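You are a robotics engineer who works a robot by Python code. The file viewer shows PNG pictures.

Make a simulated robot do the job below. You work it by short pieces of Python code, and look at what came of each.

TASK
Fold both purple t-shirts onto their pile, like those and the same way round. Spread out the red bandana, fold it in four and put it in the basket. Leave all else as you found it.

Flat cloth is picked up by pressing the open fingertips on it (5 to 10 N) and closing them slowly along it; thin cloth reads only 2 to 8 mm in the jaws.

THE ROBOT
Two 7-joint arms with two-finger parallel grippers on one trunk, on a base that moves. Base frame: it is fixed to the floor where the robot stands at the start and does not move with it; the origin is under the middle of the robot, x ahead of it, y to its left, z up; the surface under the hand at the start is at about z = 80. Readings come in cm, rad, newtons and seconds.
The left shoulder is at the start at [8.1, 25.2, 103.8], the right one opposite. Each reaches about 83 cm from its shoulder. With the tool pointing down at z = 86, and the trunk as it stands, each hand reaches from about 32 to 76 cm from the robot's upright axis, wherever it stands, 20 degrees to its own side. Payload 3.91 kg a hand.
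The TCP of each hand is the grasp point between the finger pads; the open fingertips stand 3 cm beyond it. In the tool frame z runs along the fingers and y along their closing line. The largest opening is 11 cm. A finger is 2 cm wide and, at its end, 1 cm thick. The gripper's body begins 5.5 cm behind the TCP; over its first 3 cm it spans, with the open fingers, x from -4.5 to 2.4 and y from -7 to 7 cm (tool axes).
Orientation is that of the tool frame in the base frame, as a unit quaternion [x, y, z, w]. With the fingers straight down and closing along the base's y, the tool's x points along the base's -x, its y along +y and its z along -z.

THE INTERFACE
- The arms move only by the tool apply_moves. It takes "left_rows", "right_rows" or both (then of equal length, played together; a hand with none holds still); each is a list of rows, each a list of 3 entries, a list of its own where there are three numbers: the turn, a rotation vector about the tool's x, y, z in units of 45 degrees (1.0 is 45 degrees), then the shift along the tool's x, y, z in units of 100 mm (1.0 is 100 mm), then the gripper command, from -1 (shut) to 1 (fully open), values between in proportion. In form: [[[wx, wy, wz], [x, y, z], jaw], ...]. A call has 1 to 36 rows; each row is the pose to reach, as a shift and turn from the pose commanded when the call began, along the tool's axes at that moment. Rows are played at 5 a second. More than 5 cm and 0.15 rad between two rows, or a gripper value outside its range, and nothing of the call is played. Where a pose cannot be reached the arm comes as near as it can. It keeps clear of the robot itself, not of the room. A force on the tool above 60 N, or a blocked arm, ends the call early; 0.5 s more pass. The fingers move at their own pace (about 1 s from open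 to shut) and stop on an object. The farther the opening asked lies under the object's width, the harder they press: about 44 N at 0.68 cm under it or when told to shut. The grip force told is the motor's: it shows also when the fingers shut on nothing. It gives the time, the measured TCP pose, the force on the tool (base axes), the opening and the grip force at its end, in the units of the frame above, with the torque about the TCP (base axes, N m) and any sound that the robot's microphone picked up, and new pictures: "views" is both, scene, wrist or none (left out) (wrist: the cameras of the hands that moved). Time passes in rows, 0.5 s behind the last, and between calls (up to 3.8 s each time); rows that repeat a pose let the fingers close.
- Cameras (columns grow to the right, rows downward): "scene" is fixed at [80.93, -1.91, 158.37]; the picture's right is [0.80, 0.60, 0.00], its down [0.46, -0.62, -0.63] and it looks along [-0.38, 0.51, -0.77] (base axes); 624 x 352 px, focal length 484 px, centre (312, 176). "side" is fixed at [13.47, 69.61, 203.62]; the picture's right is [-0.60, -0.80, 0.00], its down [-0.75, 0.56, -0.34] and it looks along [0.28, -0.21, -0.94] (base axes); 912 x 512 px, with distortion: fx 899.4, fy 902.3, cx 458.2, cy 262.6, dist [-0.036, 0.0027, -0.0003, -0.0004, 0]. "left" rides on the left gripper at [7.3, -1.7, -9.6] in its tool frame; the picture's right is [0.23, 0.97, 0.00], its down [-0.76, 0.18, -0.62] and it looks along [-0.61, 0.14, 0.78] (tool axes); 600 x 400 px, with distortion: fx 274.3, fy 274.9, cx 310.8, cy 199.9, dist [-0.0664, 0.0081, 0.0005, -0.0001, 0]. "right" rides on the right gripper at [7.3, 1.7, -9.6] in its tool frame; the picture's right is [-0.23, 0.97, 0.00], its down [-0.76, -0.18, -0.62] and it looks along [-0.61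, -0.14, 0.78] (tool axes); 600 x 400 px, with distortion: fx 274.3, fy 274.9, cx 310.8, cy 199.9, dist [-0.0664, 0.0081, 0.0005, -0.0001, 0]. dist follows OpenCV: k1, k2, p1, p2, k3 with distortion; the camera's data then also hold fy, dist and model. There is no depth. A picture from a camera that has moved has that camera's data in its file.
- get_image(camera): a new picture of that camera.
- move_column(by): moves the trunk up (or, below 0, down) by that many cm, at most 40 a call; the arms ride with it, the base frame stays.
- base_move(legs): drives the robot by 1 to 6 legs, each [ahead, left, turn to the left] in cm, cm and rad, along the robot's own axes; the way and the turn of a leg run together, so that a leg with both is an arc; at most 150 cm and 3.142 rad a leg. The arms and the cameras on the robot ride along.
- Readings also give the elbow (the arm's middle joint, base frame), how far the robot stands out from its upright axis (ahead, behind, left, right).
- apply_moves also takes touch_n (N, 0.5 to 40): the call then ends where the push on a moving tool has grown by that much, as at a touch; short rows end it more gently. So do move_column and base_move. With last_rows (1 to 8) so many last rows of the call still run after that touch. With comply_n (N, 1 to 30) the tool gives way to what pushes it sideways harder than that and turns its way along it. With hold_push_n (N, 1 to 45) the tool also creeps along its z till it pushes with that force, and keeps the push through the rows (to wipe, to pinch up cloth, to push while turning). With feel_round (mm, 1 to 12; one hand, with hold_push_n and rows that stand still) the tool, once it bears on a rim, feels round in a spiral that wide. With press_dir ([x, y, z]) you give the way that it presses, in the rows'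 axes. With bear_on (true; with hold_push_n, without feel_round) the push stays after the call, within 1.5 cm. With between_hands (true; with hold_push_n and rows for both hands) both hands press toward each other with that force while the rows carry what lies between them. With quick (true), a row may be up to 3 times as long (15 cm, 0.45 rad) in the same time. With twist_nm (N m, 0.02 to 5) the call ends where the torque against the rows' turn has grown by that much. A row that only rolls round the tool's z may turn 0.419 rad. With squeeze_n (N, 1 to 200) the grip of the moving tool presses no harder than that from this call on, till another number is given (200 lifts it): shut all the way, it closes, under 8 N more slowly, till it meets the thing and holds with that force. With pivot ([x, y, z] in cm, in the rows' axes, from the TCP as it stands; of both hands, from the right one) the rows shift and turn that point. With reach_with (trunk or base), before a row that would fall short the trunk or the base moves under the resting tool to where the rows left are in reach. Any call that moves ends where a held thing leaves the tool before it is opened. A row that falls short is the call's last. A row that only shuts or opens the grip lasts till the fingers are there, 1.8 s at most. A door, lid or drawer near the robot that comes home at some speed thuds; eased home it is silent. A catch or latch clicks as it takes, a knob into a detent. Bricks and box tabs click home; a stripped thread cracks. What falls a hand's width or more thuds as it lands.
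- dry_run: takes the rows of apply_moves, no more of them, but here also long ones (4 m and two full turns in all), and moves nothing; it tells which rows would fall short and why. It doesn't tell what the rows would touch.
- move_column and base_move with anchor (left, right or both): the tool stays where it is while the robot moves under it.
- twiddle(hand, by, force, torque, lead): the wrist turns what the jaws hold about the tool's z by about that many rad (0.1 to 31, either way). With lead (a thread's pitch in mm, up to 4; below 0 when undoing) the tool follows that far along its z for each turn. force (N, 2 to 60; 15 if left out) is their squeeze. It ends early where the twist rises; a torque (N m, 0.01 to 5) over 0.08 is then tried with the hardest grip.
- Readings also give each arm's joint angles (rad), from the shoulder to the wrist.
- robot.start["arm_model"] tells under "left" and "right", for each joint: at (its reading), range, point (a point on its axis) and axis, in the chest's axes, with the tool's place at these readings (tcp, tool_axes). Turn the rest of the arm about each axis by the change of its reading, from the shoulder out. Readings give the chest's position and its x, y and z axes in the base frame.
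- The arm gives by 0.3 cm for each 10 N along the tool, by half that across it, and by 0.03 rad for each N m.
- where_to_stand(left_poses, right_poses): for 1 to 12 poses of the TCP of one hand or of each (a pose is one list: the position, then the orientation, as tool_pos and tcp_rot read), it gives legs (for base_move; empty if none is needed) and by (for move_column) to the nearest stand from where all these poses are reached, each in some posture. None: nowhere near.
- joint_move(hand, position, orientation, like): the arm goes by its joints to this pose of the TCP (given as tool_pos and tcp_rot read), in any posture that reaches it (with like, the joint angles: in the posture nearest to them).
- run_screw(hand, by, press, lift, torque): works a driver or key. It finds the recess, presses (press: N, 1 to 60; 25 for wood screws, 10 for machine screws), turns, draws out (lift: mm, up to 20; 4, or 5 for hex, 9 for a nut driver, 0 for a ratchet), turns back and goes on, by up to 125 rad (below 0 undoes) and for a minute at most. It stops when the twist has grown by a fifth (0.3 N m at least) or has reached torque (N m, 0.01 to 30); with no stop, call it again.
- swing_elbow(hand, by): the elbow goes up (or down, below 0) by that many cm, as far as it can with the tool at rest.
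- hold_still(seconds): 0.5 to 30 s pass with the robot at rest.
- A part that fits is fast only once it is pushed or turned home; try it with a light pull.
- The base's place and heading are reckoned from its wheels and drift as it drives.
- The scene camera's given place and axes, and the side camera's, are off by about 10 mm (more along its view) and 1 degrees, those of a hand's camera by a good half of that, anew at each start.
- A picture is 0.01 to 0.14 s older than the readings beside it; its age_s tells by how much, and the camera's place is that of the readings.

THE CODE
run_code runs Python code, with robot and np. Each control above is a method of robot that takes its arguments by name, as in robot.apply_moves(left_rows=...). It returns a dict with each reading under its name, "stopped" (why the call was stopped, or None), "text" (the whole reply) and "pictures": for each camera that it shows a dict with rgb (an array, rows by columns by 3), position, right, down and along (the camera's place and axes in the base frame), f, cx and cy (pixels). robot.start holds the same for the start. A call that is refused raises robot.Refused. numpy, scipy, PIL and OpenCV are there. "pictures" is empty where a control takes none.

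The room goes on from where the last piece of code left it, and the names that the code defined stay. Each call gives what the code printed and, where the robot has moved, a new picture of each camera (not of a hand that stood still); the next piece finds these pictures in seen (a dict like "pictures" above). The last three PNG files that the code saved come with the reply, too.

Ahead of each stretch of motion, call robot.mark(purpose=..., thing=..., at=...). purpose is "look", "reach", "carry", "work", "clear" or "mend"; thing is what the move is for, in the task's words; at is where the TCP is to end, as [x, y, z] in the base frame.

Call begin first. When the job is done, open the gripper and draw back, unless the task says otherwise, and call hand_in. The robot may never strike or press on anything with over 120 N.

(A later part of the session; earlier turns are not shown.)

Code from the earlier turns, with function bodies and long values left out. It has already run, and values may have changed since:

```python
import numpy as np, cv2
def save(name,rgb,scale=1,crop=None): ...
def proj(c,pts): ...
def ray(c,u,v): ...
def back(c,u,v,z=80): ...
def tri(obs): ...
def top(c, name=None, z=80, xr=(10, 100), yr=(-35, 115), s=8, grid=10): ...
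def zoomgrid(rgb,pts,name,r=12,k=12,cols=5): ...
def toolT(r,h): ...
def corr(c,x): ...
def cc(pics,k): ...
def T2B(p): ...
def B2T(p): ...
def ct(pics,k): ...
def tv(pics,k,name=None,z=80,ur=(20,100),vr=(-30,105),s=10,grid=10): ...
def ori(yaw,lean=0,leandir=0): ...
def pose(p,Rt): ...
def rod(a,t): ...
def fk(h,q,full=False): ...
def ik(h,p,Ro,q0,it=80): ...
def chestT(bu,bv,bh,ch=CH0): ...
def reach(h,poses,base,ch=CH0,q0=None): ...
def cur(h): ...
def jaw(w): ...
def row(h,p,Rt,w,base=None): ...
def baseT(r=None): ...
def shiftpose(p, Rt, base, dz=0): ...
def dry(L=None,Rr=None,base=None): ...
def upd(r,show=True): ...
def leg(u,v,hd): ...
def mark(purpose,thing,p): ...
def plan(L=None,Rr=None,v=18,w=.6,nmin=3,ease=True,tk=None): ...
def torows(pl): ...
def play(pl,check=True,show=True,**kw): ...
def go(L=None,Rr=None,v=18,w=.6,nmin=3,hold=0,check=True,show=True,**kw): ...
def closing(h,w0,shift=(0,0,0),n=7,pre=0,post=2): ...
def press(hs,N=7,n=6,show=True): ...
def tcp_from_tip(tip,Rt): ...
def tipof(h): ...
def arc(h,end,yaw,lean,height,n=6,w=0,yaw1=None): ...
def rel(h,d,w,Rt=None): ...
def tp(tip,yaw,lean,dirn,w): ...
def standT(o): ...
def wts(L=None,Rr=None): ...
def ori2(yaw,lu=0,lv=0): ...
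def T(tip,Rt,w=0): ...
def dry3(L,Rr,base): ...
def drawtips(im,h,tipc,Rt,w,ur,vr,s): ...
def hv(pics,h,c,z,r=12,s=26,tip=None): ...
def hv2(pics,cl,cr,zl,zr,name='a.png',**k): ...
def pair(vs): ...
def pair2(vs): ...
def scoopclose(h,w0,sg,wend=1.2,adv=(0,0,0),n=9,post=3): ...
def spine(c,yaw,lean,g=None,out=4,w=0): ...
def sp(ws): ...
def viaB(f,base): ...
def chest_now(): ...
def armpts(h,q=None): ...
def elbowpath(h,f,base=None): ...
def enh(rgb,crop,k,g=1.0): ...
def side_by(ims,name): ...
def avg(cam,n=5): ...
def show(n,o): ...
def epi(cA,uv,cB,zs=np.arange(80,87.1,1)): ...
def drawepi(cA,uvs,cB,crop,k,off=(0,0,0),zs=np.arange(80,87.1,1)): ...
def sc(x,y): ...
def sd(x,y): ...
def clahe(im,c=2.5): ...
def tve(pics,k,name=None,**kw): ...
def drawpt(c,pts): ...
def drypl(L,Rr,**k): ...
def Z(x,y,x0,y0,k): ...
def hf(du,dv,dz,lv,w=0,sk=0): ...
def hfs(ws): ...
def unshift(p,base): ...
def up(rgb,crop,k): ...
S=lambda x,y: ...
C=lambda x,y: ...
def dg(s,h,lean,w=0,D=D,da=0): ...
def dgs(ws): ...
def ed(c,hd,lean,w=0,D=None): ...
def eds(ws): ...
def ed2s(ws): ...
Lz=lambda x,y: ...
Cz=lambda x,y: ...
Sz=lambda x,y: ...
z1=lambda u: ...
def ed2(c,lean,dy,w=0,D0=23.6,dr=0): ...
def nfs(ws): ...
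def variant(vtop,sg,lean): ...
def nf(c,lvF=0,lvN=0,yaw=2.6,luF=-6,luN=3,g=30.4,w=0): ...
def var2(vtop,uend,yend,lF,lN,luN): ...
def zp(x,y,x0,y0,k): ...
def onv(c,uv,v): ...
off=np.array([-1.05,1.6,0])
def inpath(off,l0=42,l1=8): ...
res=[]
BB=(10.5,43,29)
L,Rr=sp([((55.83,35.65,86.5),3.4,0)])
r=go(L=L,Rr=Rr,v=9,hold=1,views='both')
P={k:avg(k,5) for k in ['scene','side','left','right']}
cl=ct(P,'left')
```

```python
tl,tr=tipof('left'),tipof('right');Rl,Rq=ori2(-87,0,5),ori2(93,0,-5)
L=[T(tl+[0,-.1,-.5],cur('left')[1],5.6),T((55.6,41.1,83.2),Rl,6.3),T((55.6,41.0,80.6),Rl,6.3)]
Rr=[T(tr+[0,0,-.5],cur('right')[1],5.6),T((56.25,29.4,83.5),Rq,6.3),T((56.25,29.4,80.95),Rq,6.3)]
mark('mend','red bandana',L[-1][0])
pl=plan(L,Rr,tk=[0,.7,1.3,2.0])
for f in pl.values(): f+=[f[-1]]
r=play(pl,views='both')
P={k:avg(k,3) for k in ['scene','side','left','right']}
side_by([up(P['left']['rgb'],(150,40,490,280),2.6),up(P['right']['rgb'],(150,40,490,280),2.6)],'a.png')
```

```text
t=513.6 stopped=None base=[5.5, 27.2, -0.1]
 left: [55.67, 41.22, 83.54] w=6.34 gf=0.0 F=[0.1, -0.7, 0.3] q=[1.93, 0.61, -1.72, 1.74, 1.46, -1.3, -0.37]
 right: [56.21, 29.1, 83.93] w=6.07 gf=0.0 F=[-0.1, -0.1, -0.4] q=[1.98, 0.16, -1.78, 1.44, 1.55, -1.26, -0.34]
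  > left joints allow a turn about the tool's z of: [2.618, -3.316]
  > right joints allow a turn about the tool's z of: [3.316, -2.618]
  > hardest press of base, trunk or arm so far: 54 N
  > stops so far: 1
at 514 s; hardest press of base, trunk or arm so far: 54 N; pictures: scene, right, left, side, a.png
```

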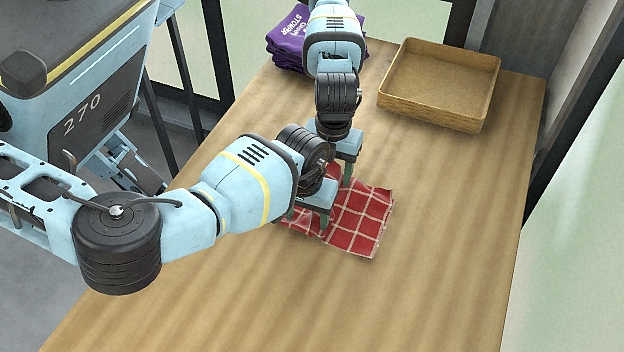

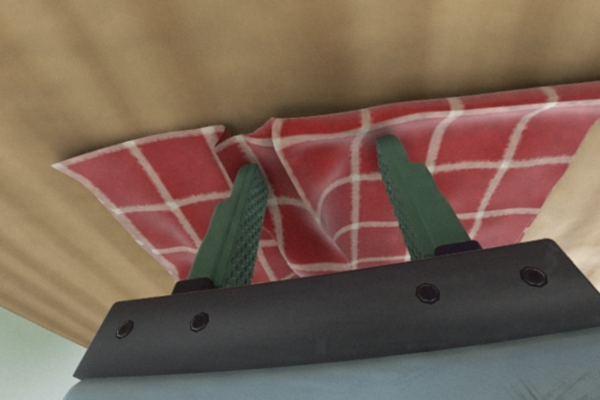

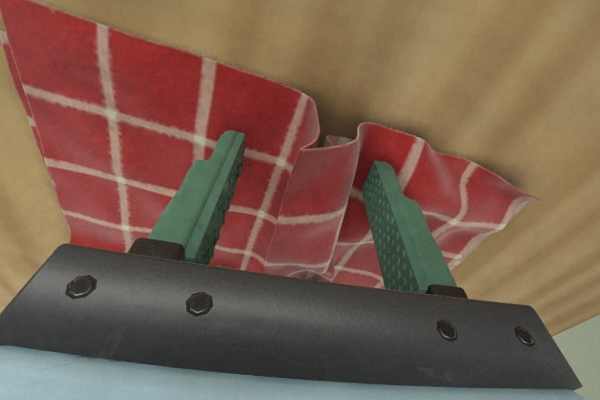

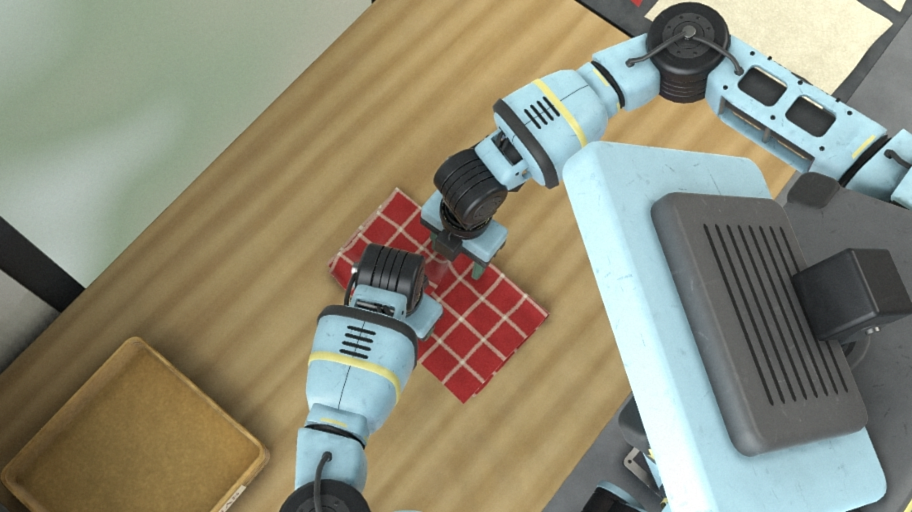

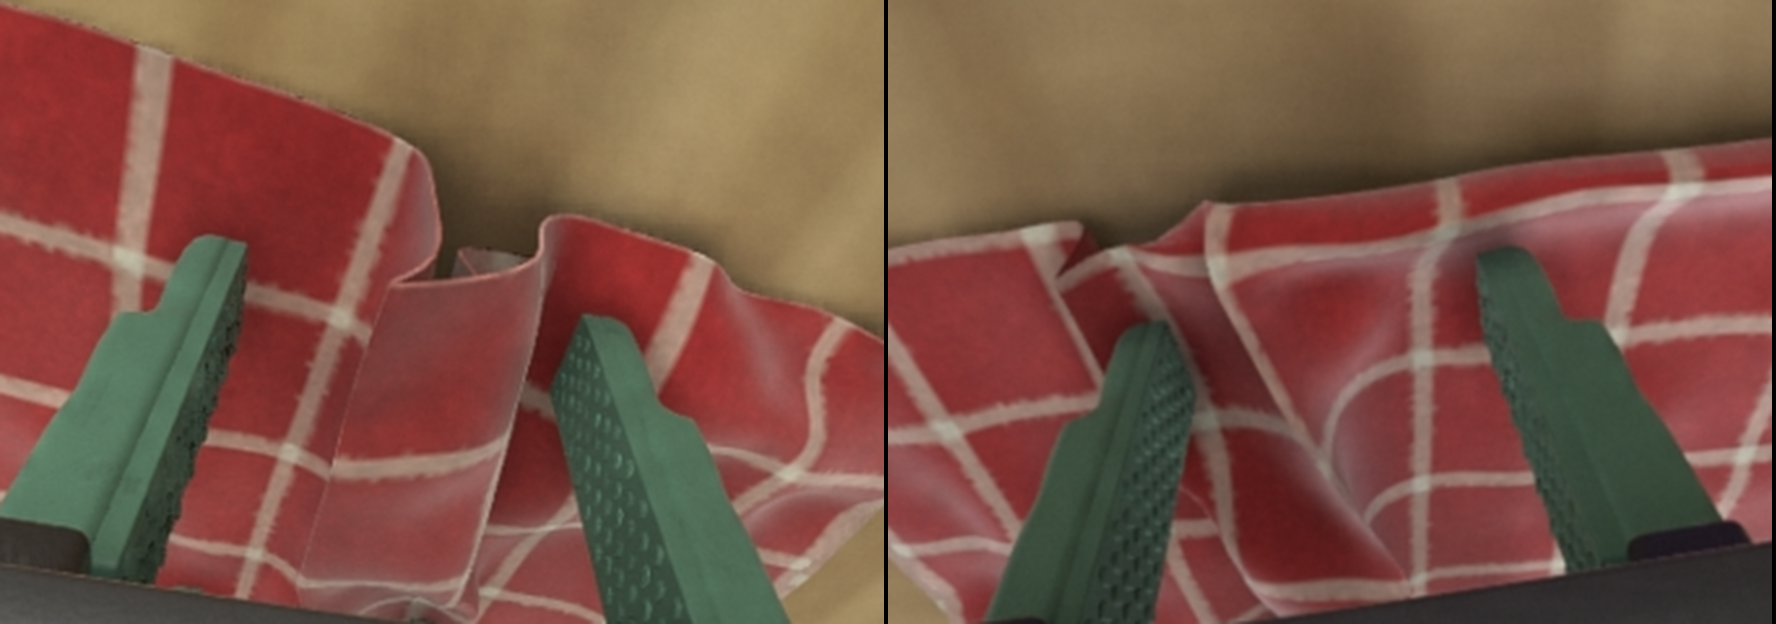

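```python
import linecache,re
ks=[k for k in linecache.cache if k.startswith('<') or 'piece' in k]
print(len(ks),ks[:3],ks[-3:])
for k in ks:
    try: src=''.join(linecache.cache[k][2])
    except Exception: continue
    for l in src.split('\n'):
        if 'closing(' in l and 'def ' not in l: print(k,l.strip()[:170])
hv2(P,(55.7,40),(56,31),80.3,80.3,'a.png',r=12,s=30)
side_by([tv(P,'side',z=80.2,ur=(36,78),vr=(20,50),s=22,grid=5),tv(P,'scene',z=80.2,ur=(36,78),vr=(20,50),s=22,grid=5)],'c.png')
```

```text
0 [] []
at 514 s; hardest press of base, trunk or arm so far: 54 N; pictures: a.png, c.png
```

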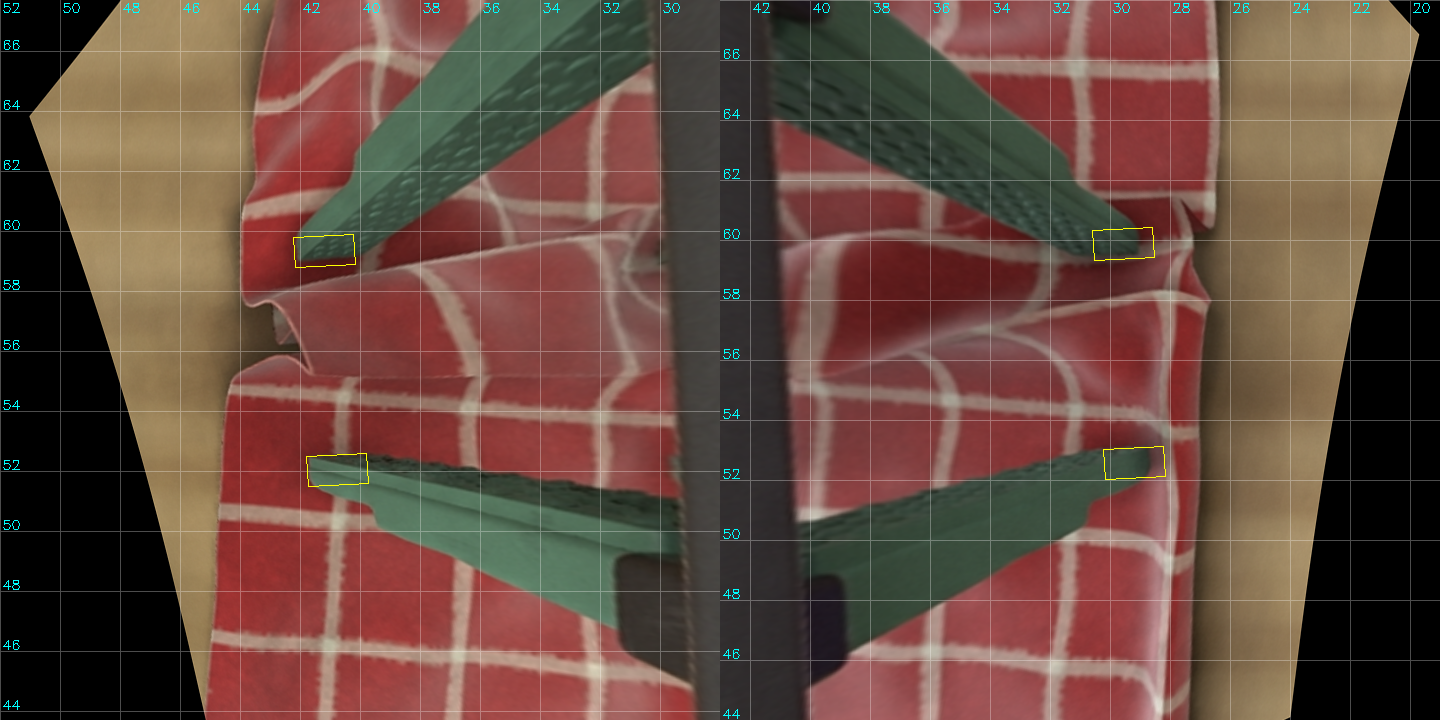

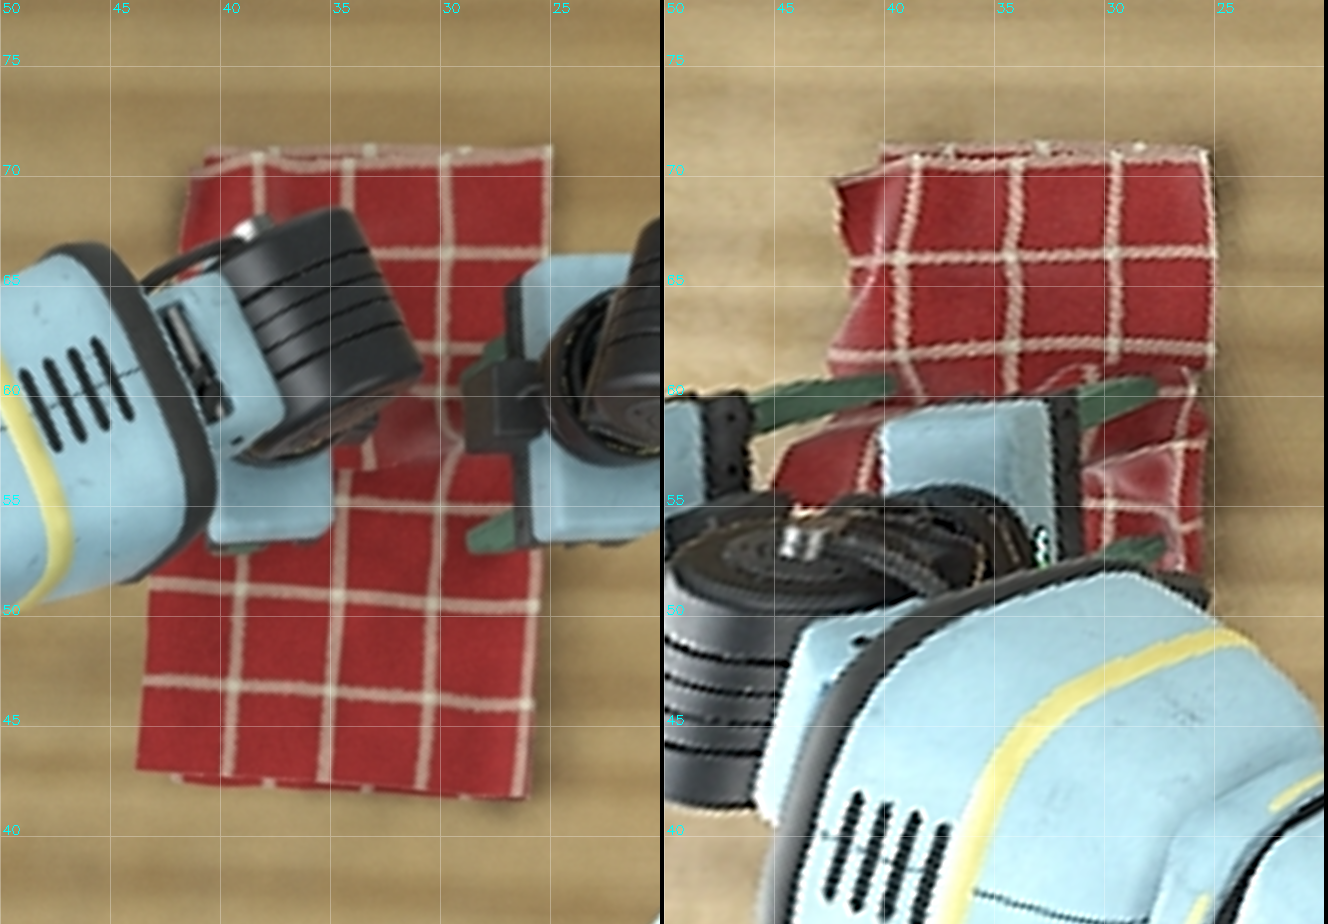

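```python
def pair(u,z,w,lu=0,vl=40.0,vr=28.7,o=5):
    return T((u,vl,z-.2),ori2(-90,lu,o),w),T((u,vr,z+.2),ori2(90,lu,-o),w)
def pairs(ws):
    a=[pair(*w) for w in ws];return [x[0] for x in a],[x[1] for x in a]
for nm,ws in [('far0',[(57,85.5,6.3),(66.5,84,2),(67,80,2),(75,80,2)]),('far-8',[(57,85.5,6.3),(66.5,84,0,-8),(67,80,0,-8),(75,80,0,-8),(75,84,0,-8)]),('far-12',[(57,85.5,6.3),(66.5,84,0,-12),(67,80,0,-12),(75,80,0,-12),(75,84,0,-12)]),('near',[(55,85.5,6.3,0,41,29.5),(47,84,6.3,0,41,29.5),(47,80,6.3,0,41,29.5),(39,80,6.3,0,41,29.5),(39,84,6.3,0,41,29.5)])]:
    L,Rr=pairs(ws);print(nm,dry3(L,Rr,None)[:220])
```

```text
far0 left hand would fall short: row 4 (row 4: the arm is stretched; short by 0.6 cm and 0.0 rad; the last pose is in reach with the trunk moved by -5.0 cm; with reach_with the robot looks for a place from which the rows are 
far-8 right hand would fall short: row 4, 5 (row 4: the arm is stretched; short by 1.8 cm and 0.0 rad; the last pose is in reach with the trunk moved by -5.0 cm; with reach_with the robot looks for a place from which the rows 
far-12 every row is in reach
near every row is in reach
at 514 s; hardest press of base, trunk or arm so far: 54 N; pictures: scene, side
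```

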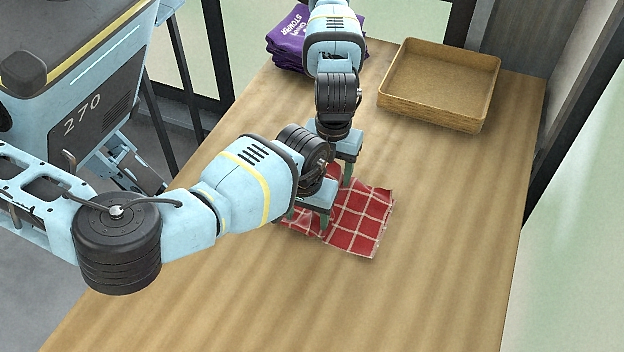

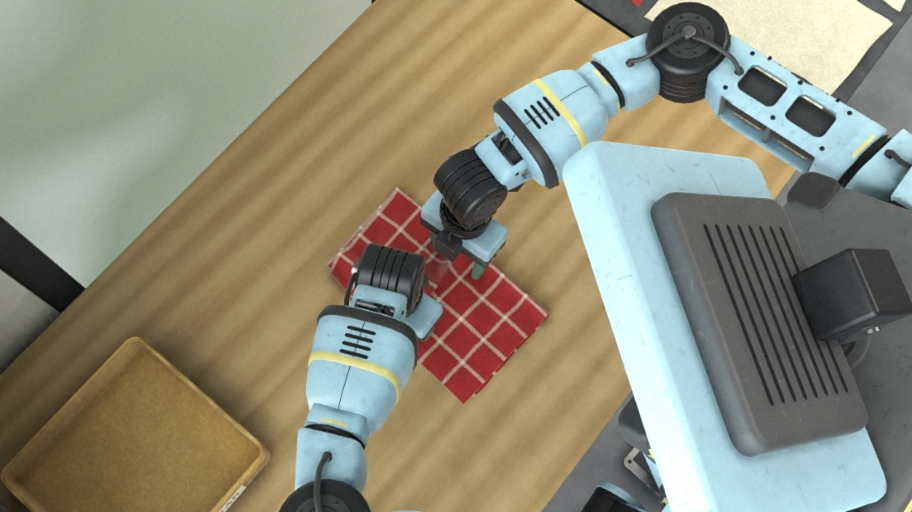

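```python
L,Rr=pairs([(55.7,84.8,6.3,0,41.1,29.4),(50,84.8,6.3,0,41.2,29.7),(47,82.8,6.3,0,41.3,29.9),(46.9,80.75,6.3,0,41.3,29.9)])
mark('mend','red bandana',L[-1][0])
r=go(L=L,Rr=Rr,v=12,show=False)
r=press(['left','right'],4,5,show=False)
print(tipof('left'),tipof('right'))
pl={}
for h in('left','right'):
    p,Rt=cur(h);pl[h]=[(p+np.array([-8.6*s,0,0]),Rt,6.3) for s in (0.5-0.5*np.cos(np.linspace(0,np.pi,12)[1:]))]
r=play(pl,check=False,hold_push_n=4,views='both')
P={k:avg(k,3) for k in ['scene','side','left','right']}
side_by([tv(P,'side',z=80.2,ur=(30,76),vr=(20,50),s=20,grid=5),tv(P,'scene',z=80.2,ur=(30,76),vr=(20,50),s=20,grid=5)],'c.png')
```

```text
[46.91556941 41.25330149 79.9429141 ] [46.90830862 29.98849049 80.20059443]
t=519.6 stopped=None base=[5.5, 27.2, -0.1]
 left: [38.25, 41.53, 83.02] w=6.34 gf=0.1 F=[1.3, -0.8, 4.0] q=[1.86, 0.78, -1.78, 2.37, 1.22, -1.34, 0.05]
 right: [38.41, 29.78, 83.21] w=6.27 gf=0.0 F=[1.4, -0.3, 4.6] q=[1.98, 0.18, -1.84, 2.04, 1.35, -1.27, 0.33]
  > left joints allow a turn about the tool's z of: [3.142, -3.316]
  > right joints allow a turn about the tool's z of: [2.967, -3.316]
  > hardest press of base, trunk or arm so far: 54 N
  > stops so far: 1
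at 520 s; hardest press of base, trunk or arm so far: 54 N; pictures: scene, right, left, side, c.png
```

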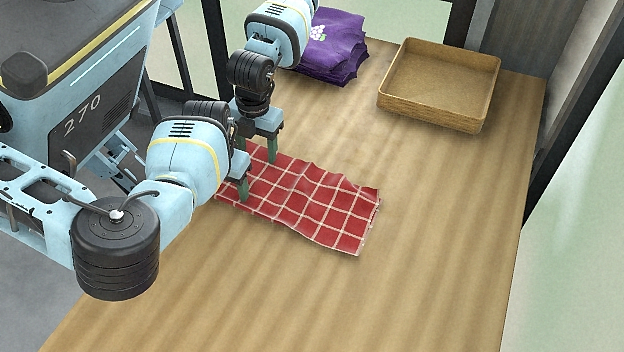

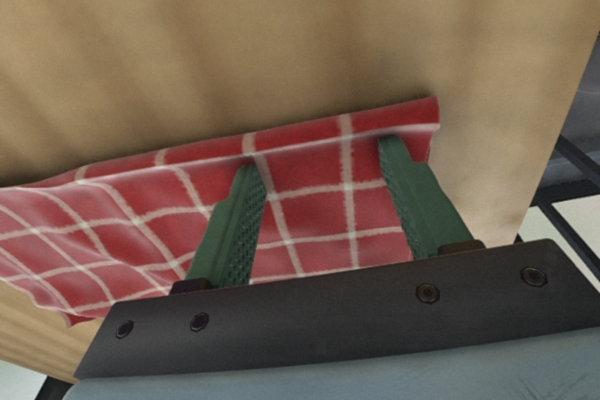

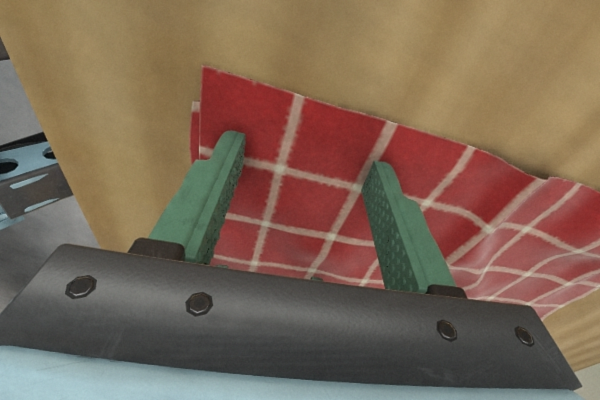

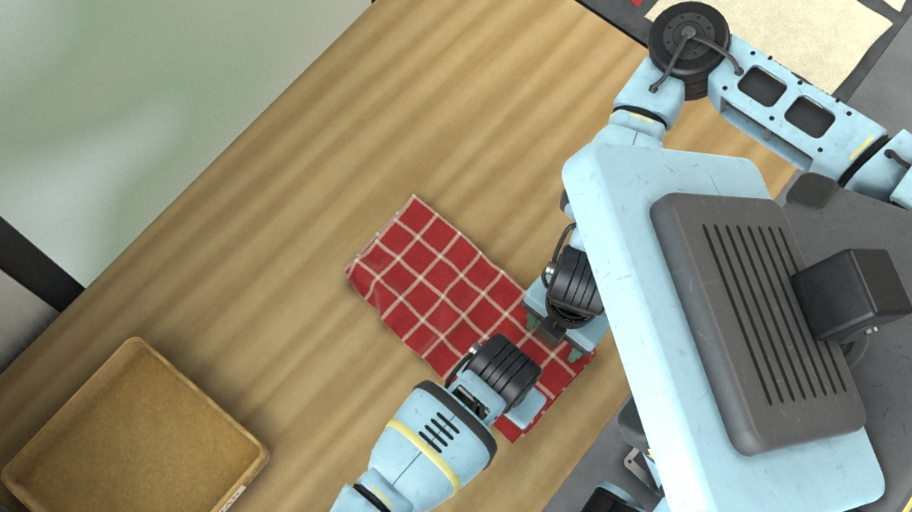

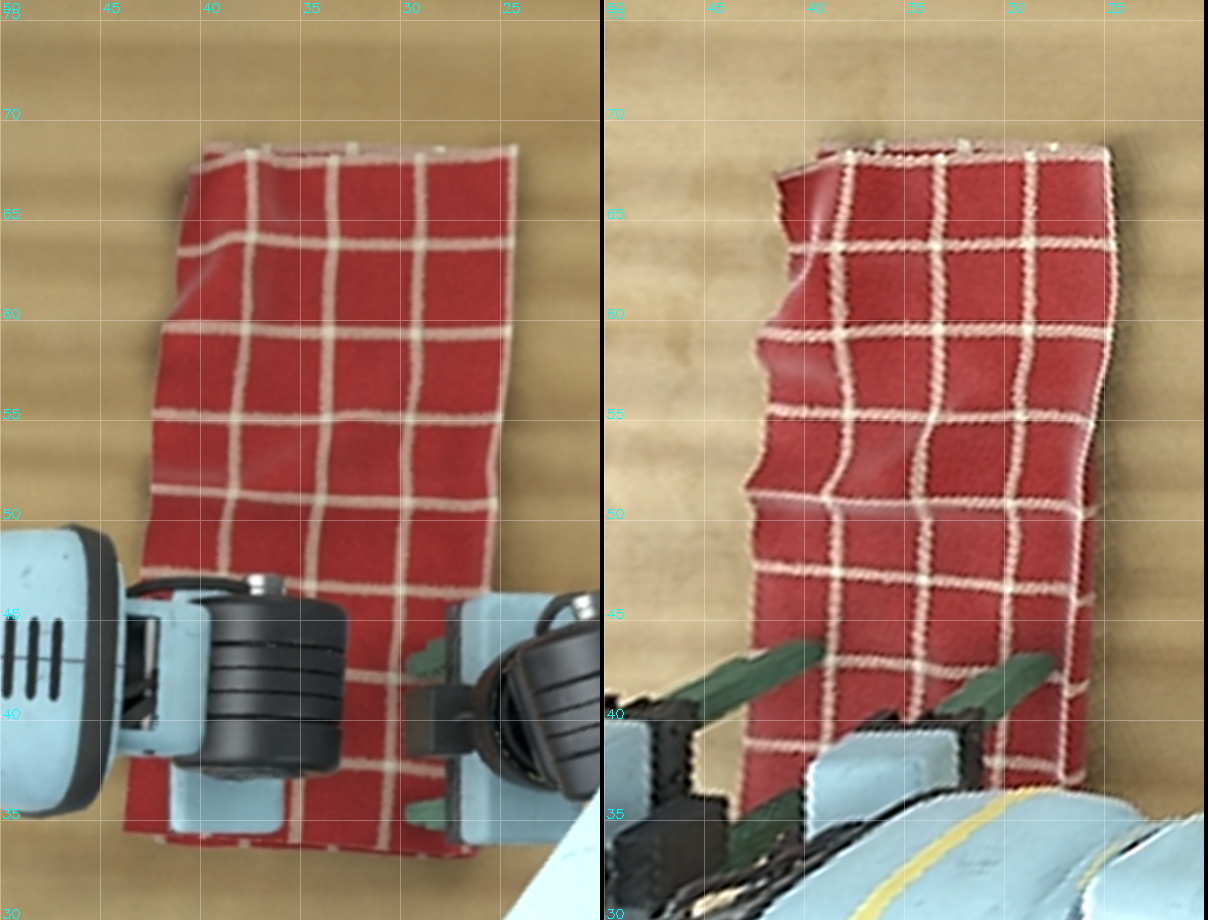

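```python
gap=11.4
tl,tr=tipof('left'),tipof('right')
a,b=spine((50.0,34.7,83.0),-3.5,0,out=5,w=8.2)
L=[T(tl+[.2,0,2.6],cur('left')[1],6.4),T((44,40.8,84),ori2(-92,0,5),7.5),a];Rr=[T(tr+[.2,0,2.6],cur('right')[1],6.4),T((44,29.4,84.3),ori2(88,0,-5),7.5),b]
mark('reach','red bandana',a[0])
r=go(L=L,Rr=Rr,v=13,hold=1,views='both')
P=r['pictures']
hv2(P,(50.3,39),(49.7,30),80.3,80.3,'a.png',r=10,s=34)
side_by([up(P['left']['rgb'],(150,40,490,280),2.6),up(P['right']['rgb'],(150,40,490,280),2.6)],'b.png')
```

```text
t=521.5 stopped=None base=[5.5, 27.2, -0.1]
 left: [50.38, 40.6, 85.76] w=8.15 gf=0.0 F=[0.3, -0.8, 0.3] q=[1.94, 0.67, -1.68, 1.96, 1.45, -1.35, -0.33]
 right: [49.52, 28.62, 85.89] w=8.15 gf=0.1 F=[-0.0, -0.5, -0.7] q=[2.01, 0.24, -1.76, 1.75, 1.5, -1.28, 0.01]
  > left joints allow a turn about the tool's z of: [2.618, -3.316]
  > right joints allow a turn about the tool's z of: [2.967, -2.967]
  > hardest press of base, trunk or arm so far: 54 N
  > stops so far: 1
at 522 s; hardest press of base, trunk or arm so far: 54 N; pictures: scene, right, left, side, a.png, b.png
```

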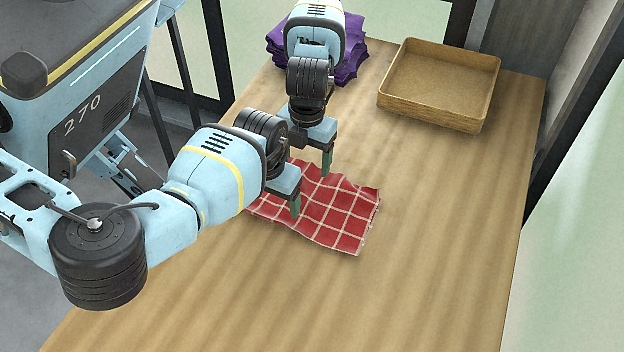

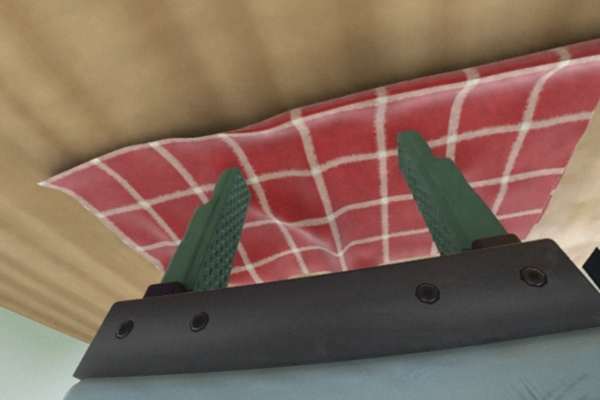

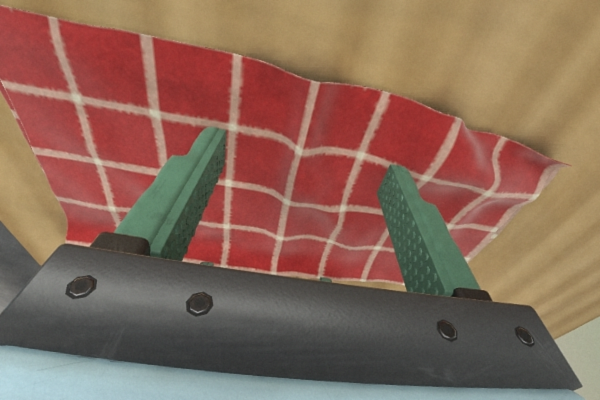

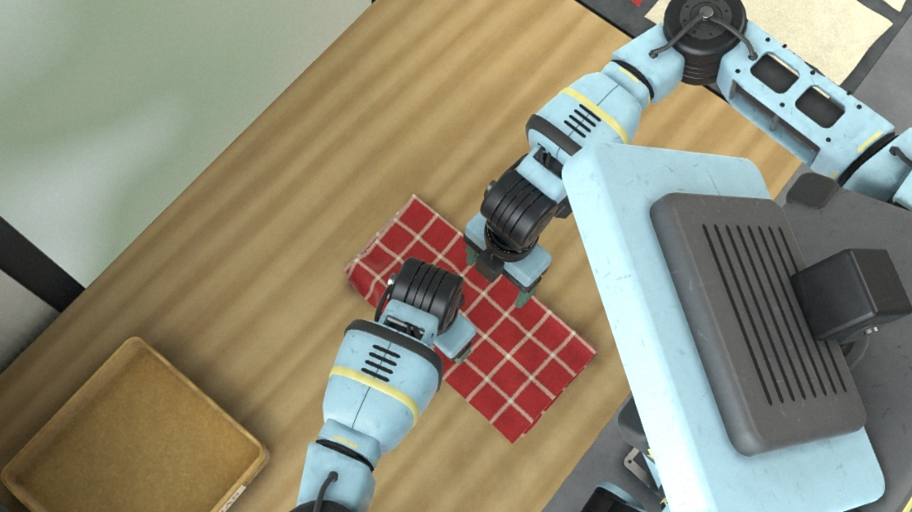

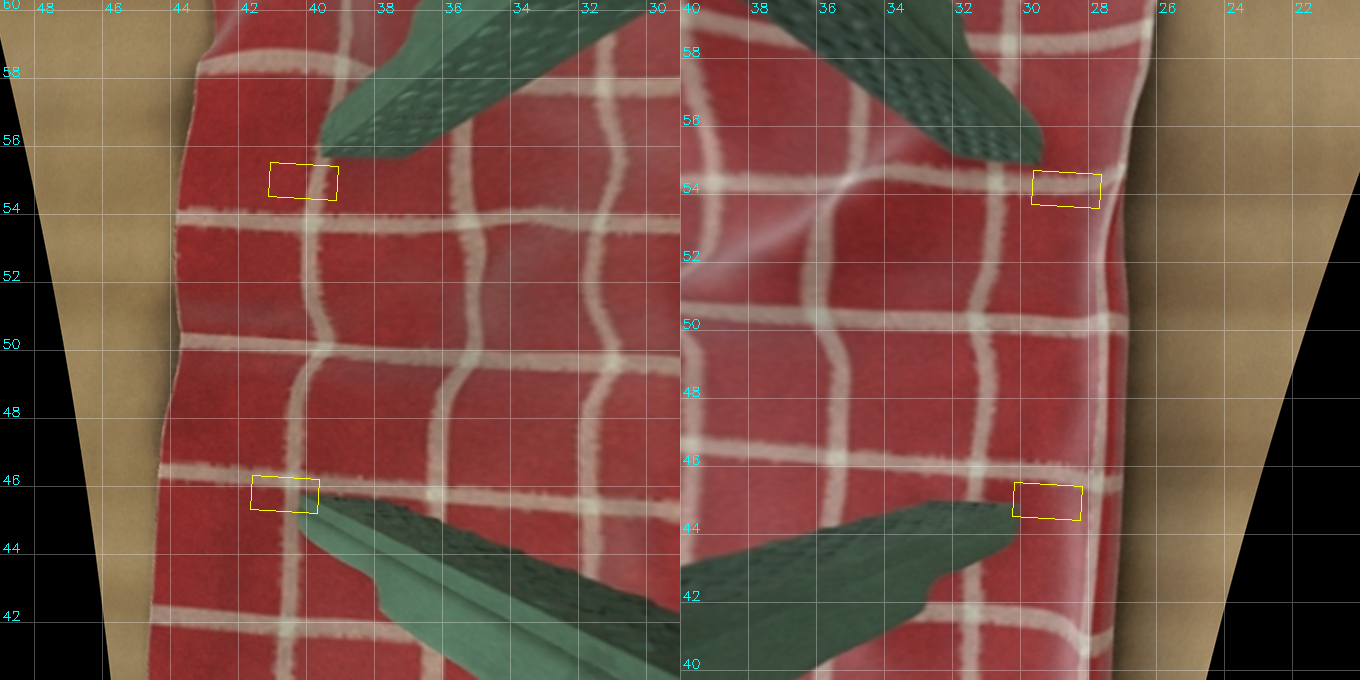

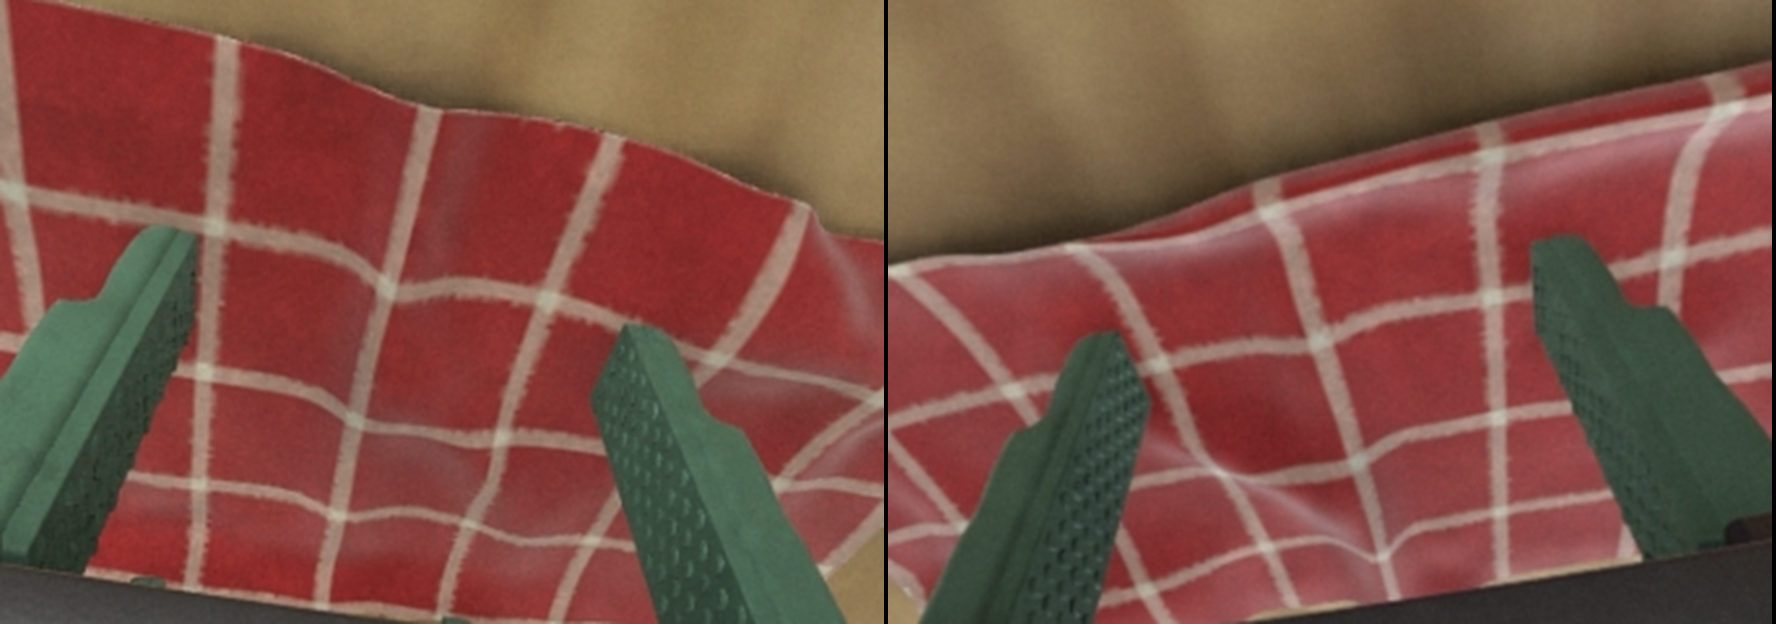

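```python
a=T((49.9,40.15,80.6),ori2(-93.5,0,5),7.6);b=T((50.0,28.95,80.9),ori2(87,0,-5),7.6)
mark('reach','red bandana',a[0])
r=go(L=[a],Rr=[b],v=8,show=False)
r=press(['left','right'],8,6,show=False)
r=play({h:closing(h,7.6,(0,0,0),n=14,post=3) for h in('left','right')},check=False,hold_push_n=8,views='wrist')
print(tipof('left'),tipof('right'))
P={k:avg(k,3) for k in ['scene','side','left','right']}
side_by([up(P['left']['rgb'],(200,60,440,280),3),up(P['right']['rgb'],(200,60,440,280),3)],'a.png')
side_by([tv(P,'side',z=80.2,ur=(30,76),vr=(20,50),s=20,grid=5),tv(P,'scene',z=80.2,ur=(30,76),vr=(20,50),s=20,grid=5)],'c.png')
```

```text
t=534.9 stopped=None base=[5.5, 27.2, -0.1]
 left: [49.88, 40.28, 82.82] w=1.12 gf=43.6 F=[-0.7, -2.1, 7.7] q=[1.88, 0.66, -1.7, 1.95, 1.37, -1.32, -0.32]
 right: [49.91, 28.89, 83.24] w=0.56 gf=6.9 F=[-2.3, 0.6, 7.9] q=[1.96, 0.21, -1.78, 1.69, 1.47, -1.27, -0.04]
  > left joints allow a turn about the tool's z of: [2.618, -3.316]
  > right joints allow a turn about the tool's z of: [3.316, -2.967]
  > hardest press of base, trunk or arm so far: 54 N
  > stops so far: 1
[49.89154967 40.02370864 79.83122311] [49.89695292 29.14124752 80.25051388]
at 535 s; hardest press of base, trunk or arm so far: 54 N; pictures: scene, right, left, side, a.png, c.png
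```

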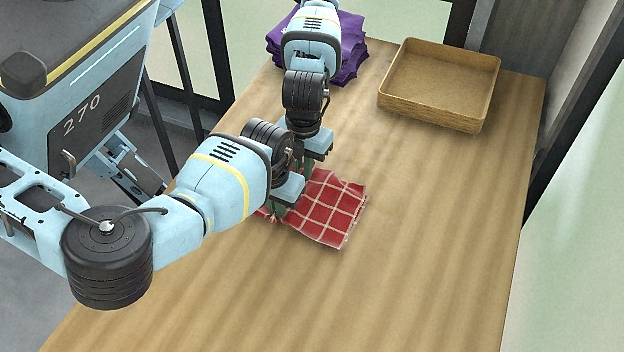

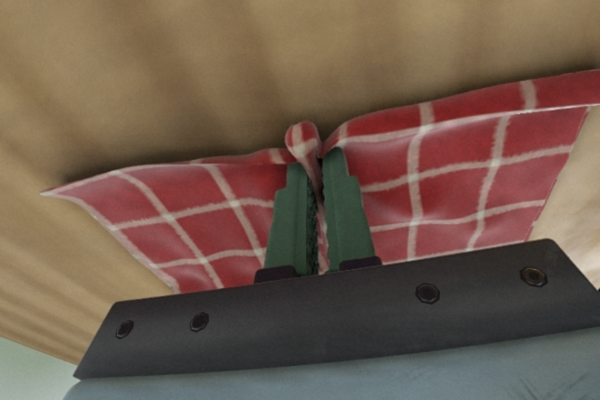

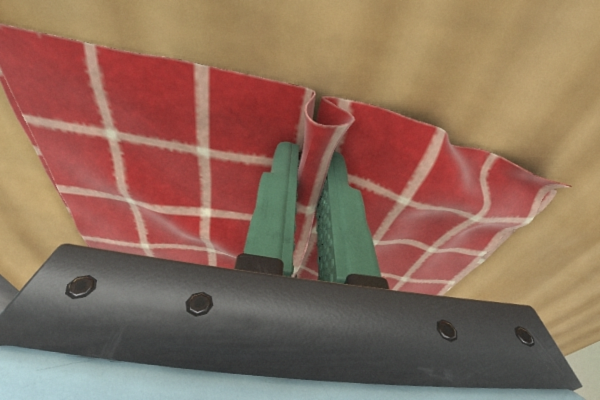

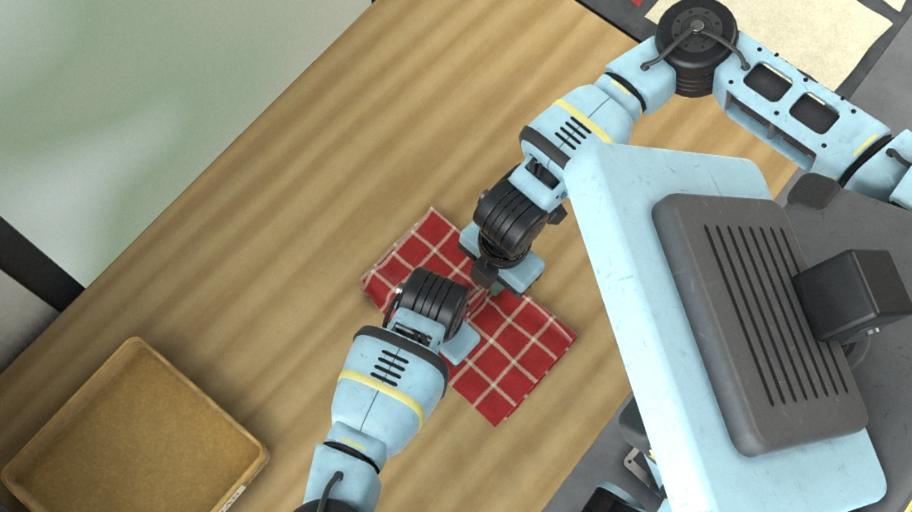

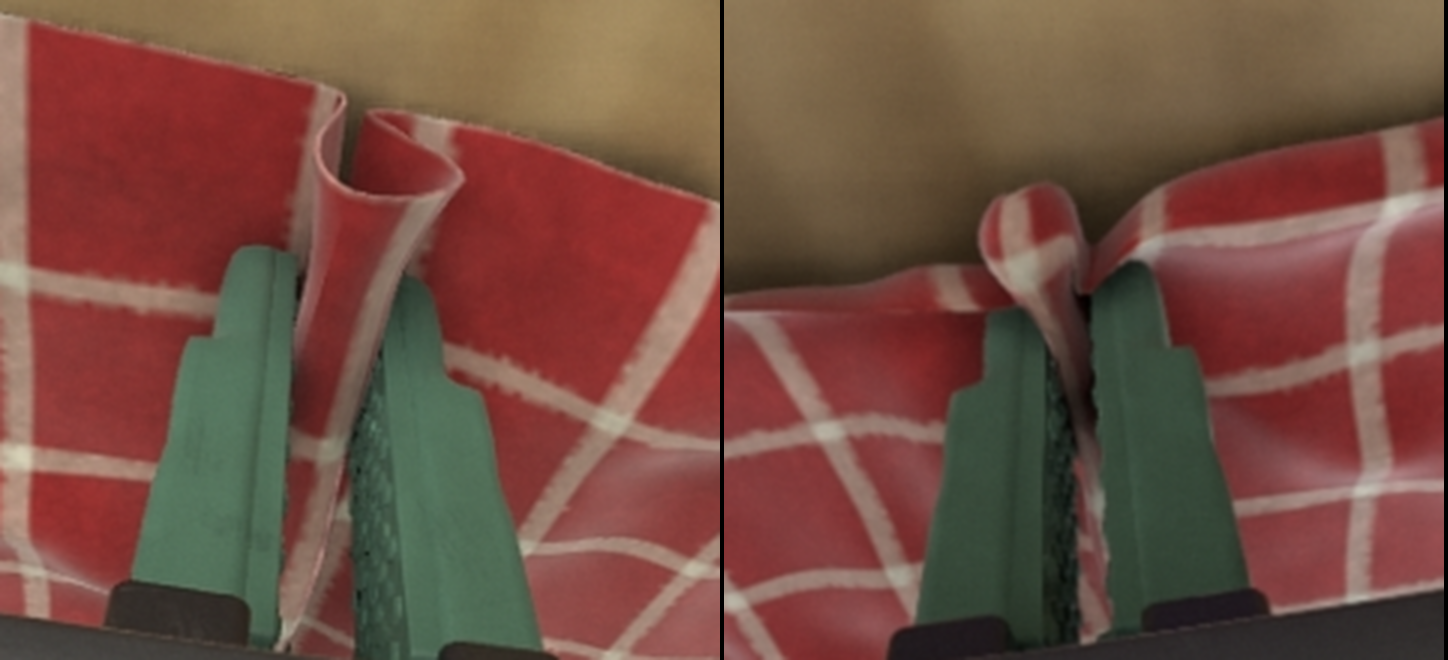

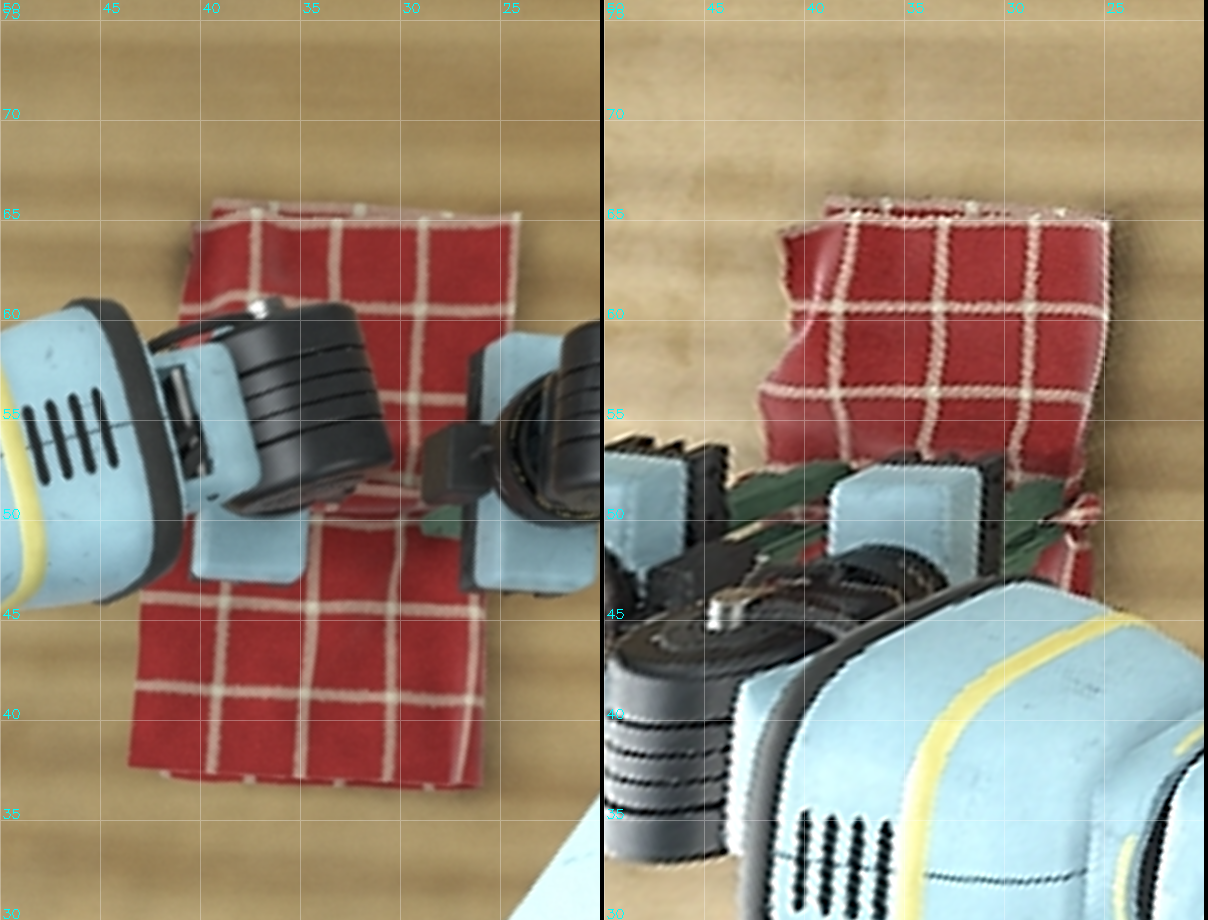

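```python
print(r['text'][:1400])
q=robot.get_image(camera='left');print({k:v for k,v in q.items() if k not in('pictures','text')});print(q['text'][:600])
```

```text
time_s: 534.9
left_tool_pos: [38.92, 50.95, 82.82]
left_tcp_rot: [0.642, 0.766, -0.024, 0.036]
left_force: [-0.2, -2.2, 7.7]
left_mean force: [-0.52, -1.76, 7.89]
left_moment: [0.07, 0.1, 0.0]
left_gripper_width: 1.12
left_grip_force: 43.6
left_joint angles: [1.881, 0.661, -1.705, 1.953, 1.37, -1.318, -0.318]
left_elbow: [21.82, 77.8, 107.49]
right_tool_pos: [41.65, 39.89, 83.24]
right_tcp_rot: [0.772, -0.635, -0.035, -0.023]
right_force: [-2.4, 0.0, 7.9]
right_mean force: [-1.14, -0.15, 7.95]
right_moment: [0.11, 0.07, 0.03]
right_gripper_width: 0.56
right_grip_force: 6.9
right_joint angles: [1.962, 0.213, -1.78, 1.686, 1.466, -1.272, -0.035]
right_elbow: [44.1, 8.41, 109.1]
left joints allow a turn about the tool's z of: [2.618, -3.316]
right joints allow a turn about the tool's z of: [3.316, -2.967]
trunk travel left (down, up): [-39.1, 12.3]
robot x, y, heading: [-1.05, 27.71, 0.237]
stands out: [51.0, 30.0, 50.0, 35.0]
chest position: [3.33, 28.76, 113.65]
chest axes: [[0.8615, 0.209, -0.4627], [-0.2356, 0.9718, 0.0002], [0.4497, 0.1088, 0.8865]]
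hardest press of base, trunk or arm so far: 54 N
stops so far: 1
{'stopped': None, 'taken': ''}
taken
at 535 s; hardest press of base, trunk or arm so far: 54 N; pictures: none, as the robot has not moved
```

```python
tl,tr=tipof('left'),tipof('right')
L=[T(tl+[0,.1,5],cur('left')[1],0)];Rr=[T(tr+[0,-.1,5],cur('right')[1],0)]
mark('work','red bandana',L[-1][0])
r=go(L=L,Rr=Rr,v=7,hold=1,views='both')
P={k:avg(k,3) for k in ['scene','side','left','right']}
side_by([up(P['left']['rgb'],(200,40,440,260),3.4),up(P['right']['rgb'],(200,40,440,260),3.4)],'a.png')
side_by([up(P['scene']['rgb'],(220,140,390,265),7)],'b.png')
```

```text
t=536.7 stopped=None base=[5.5, 27.2, -0.1]
 left: [49.91, 40.45, 87.44] w=1.06 gf=41.9 F=[0.0, -2.8, -0.2] q=[1.95, 0.68, -1.64, 2.0, 1.45, -1.4, -0.31]
 right: [50.02, 28.77, 87.84] w=0.23 gf=44.1 F=[-0.0, 2.0, -0.6] q=[2.02, 0.23, -1.72, 1.73, 1.53, -1.34, -0.03]
  > left joints allow a turn about the tool's z of: [2.618, -3.316]
  > right joints allow a turn about the tool's z of: [2.967, -2.967]
  > hardest press of base, trunk or arm so far: 54 N
  > stops so far: 1
at 537 s; hardest press of base, trunk or arm so far: 54 N; pictures: scene, right, left, side, a.png, b.png
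```

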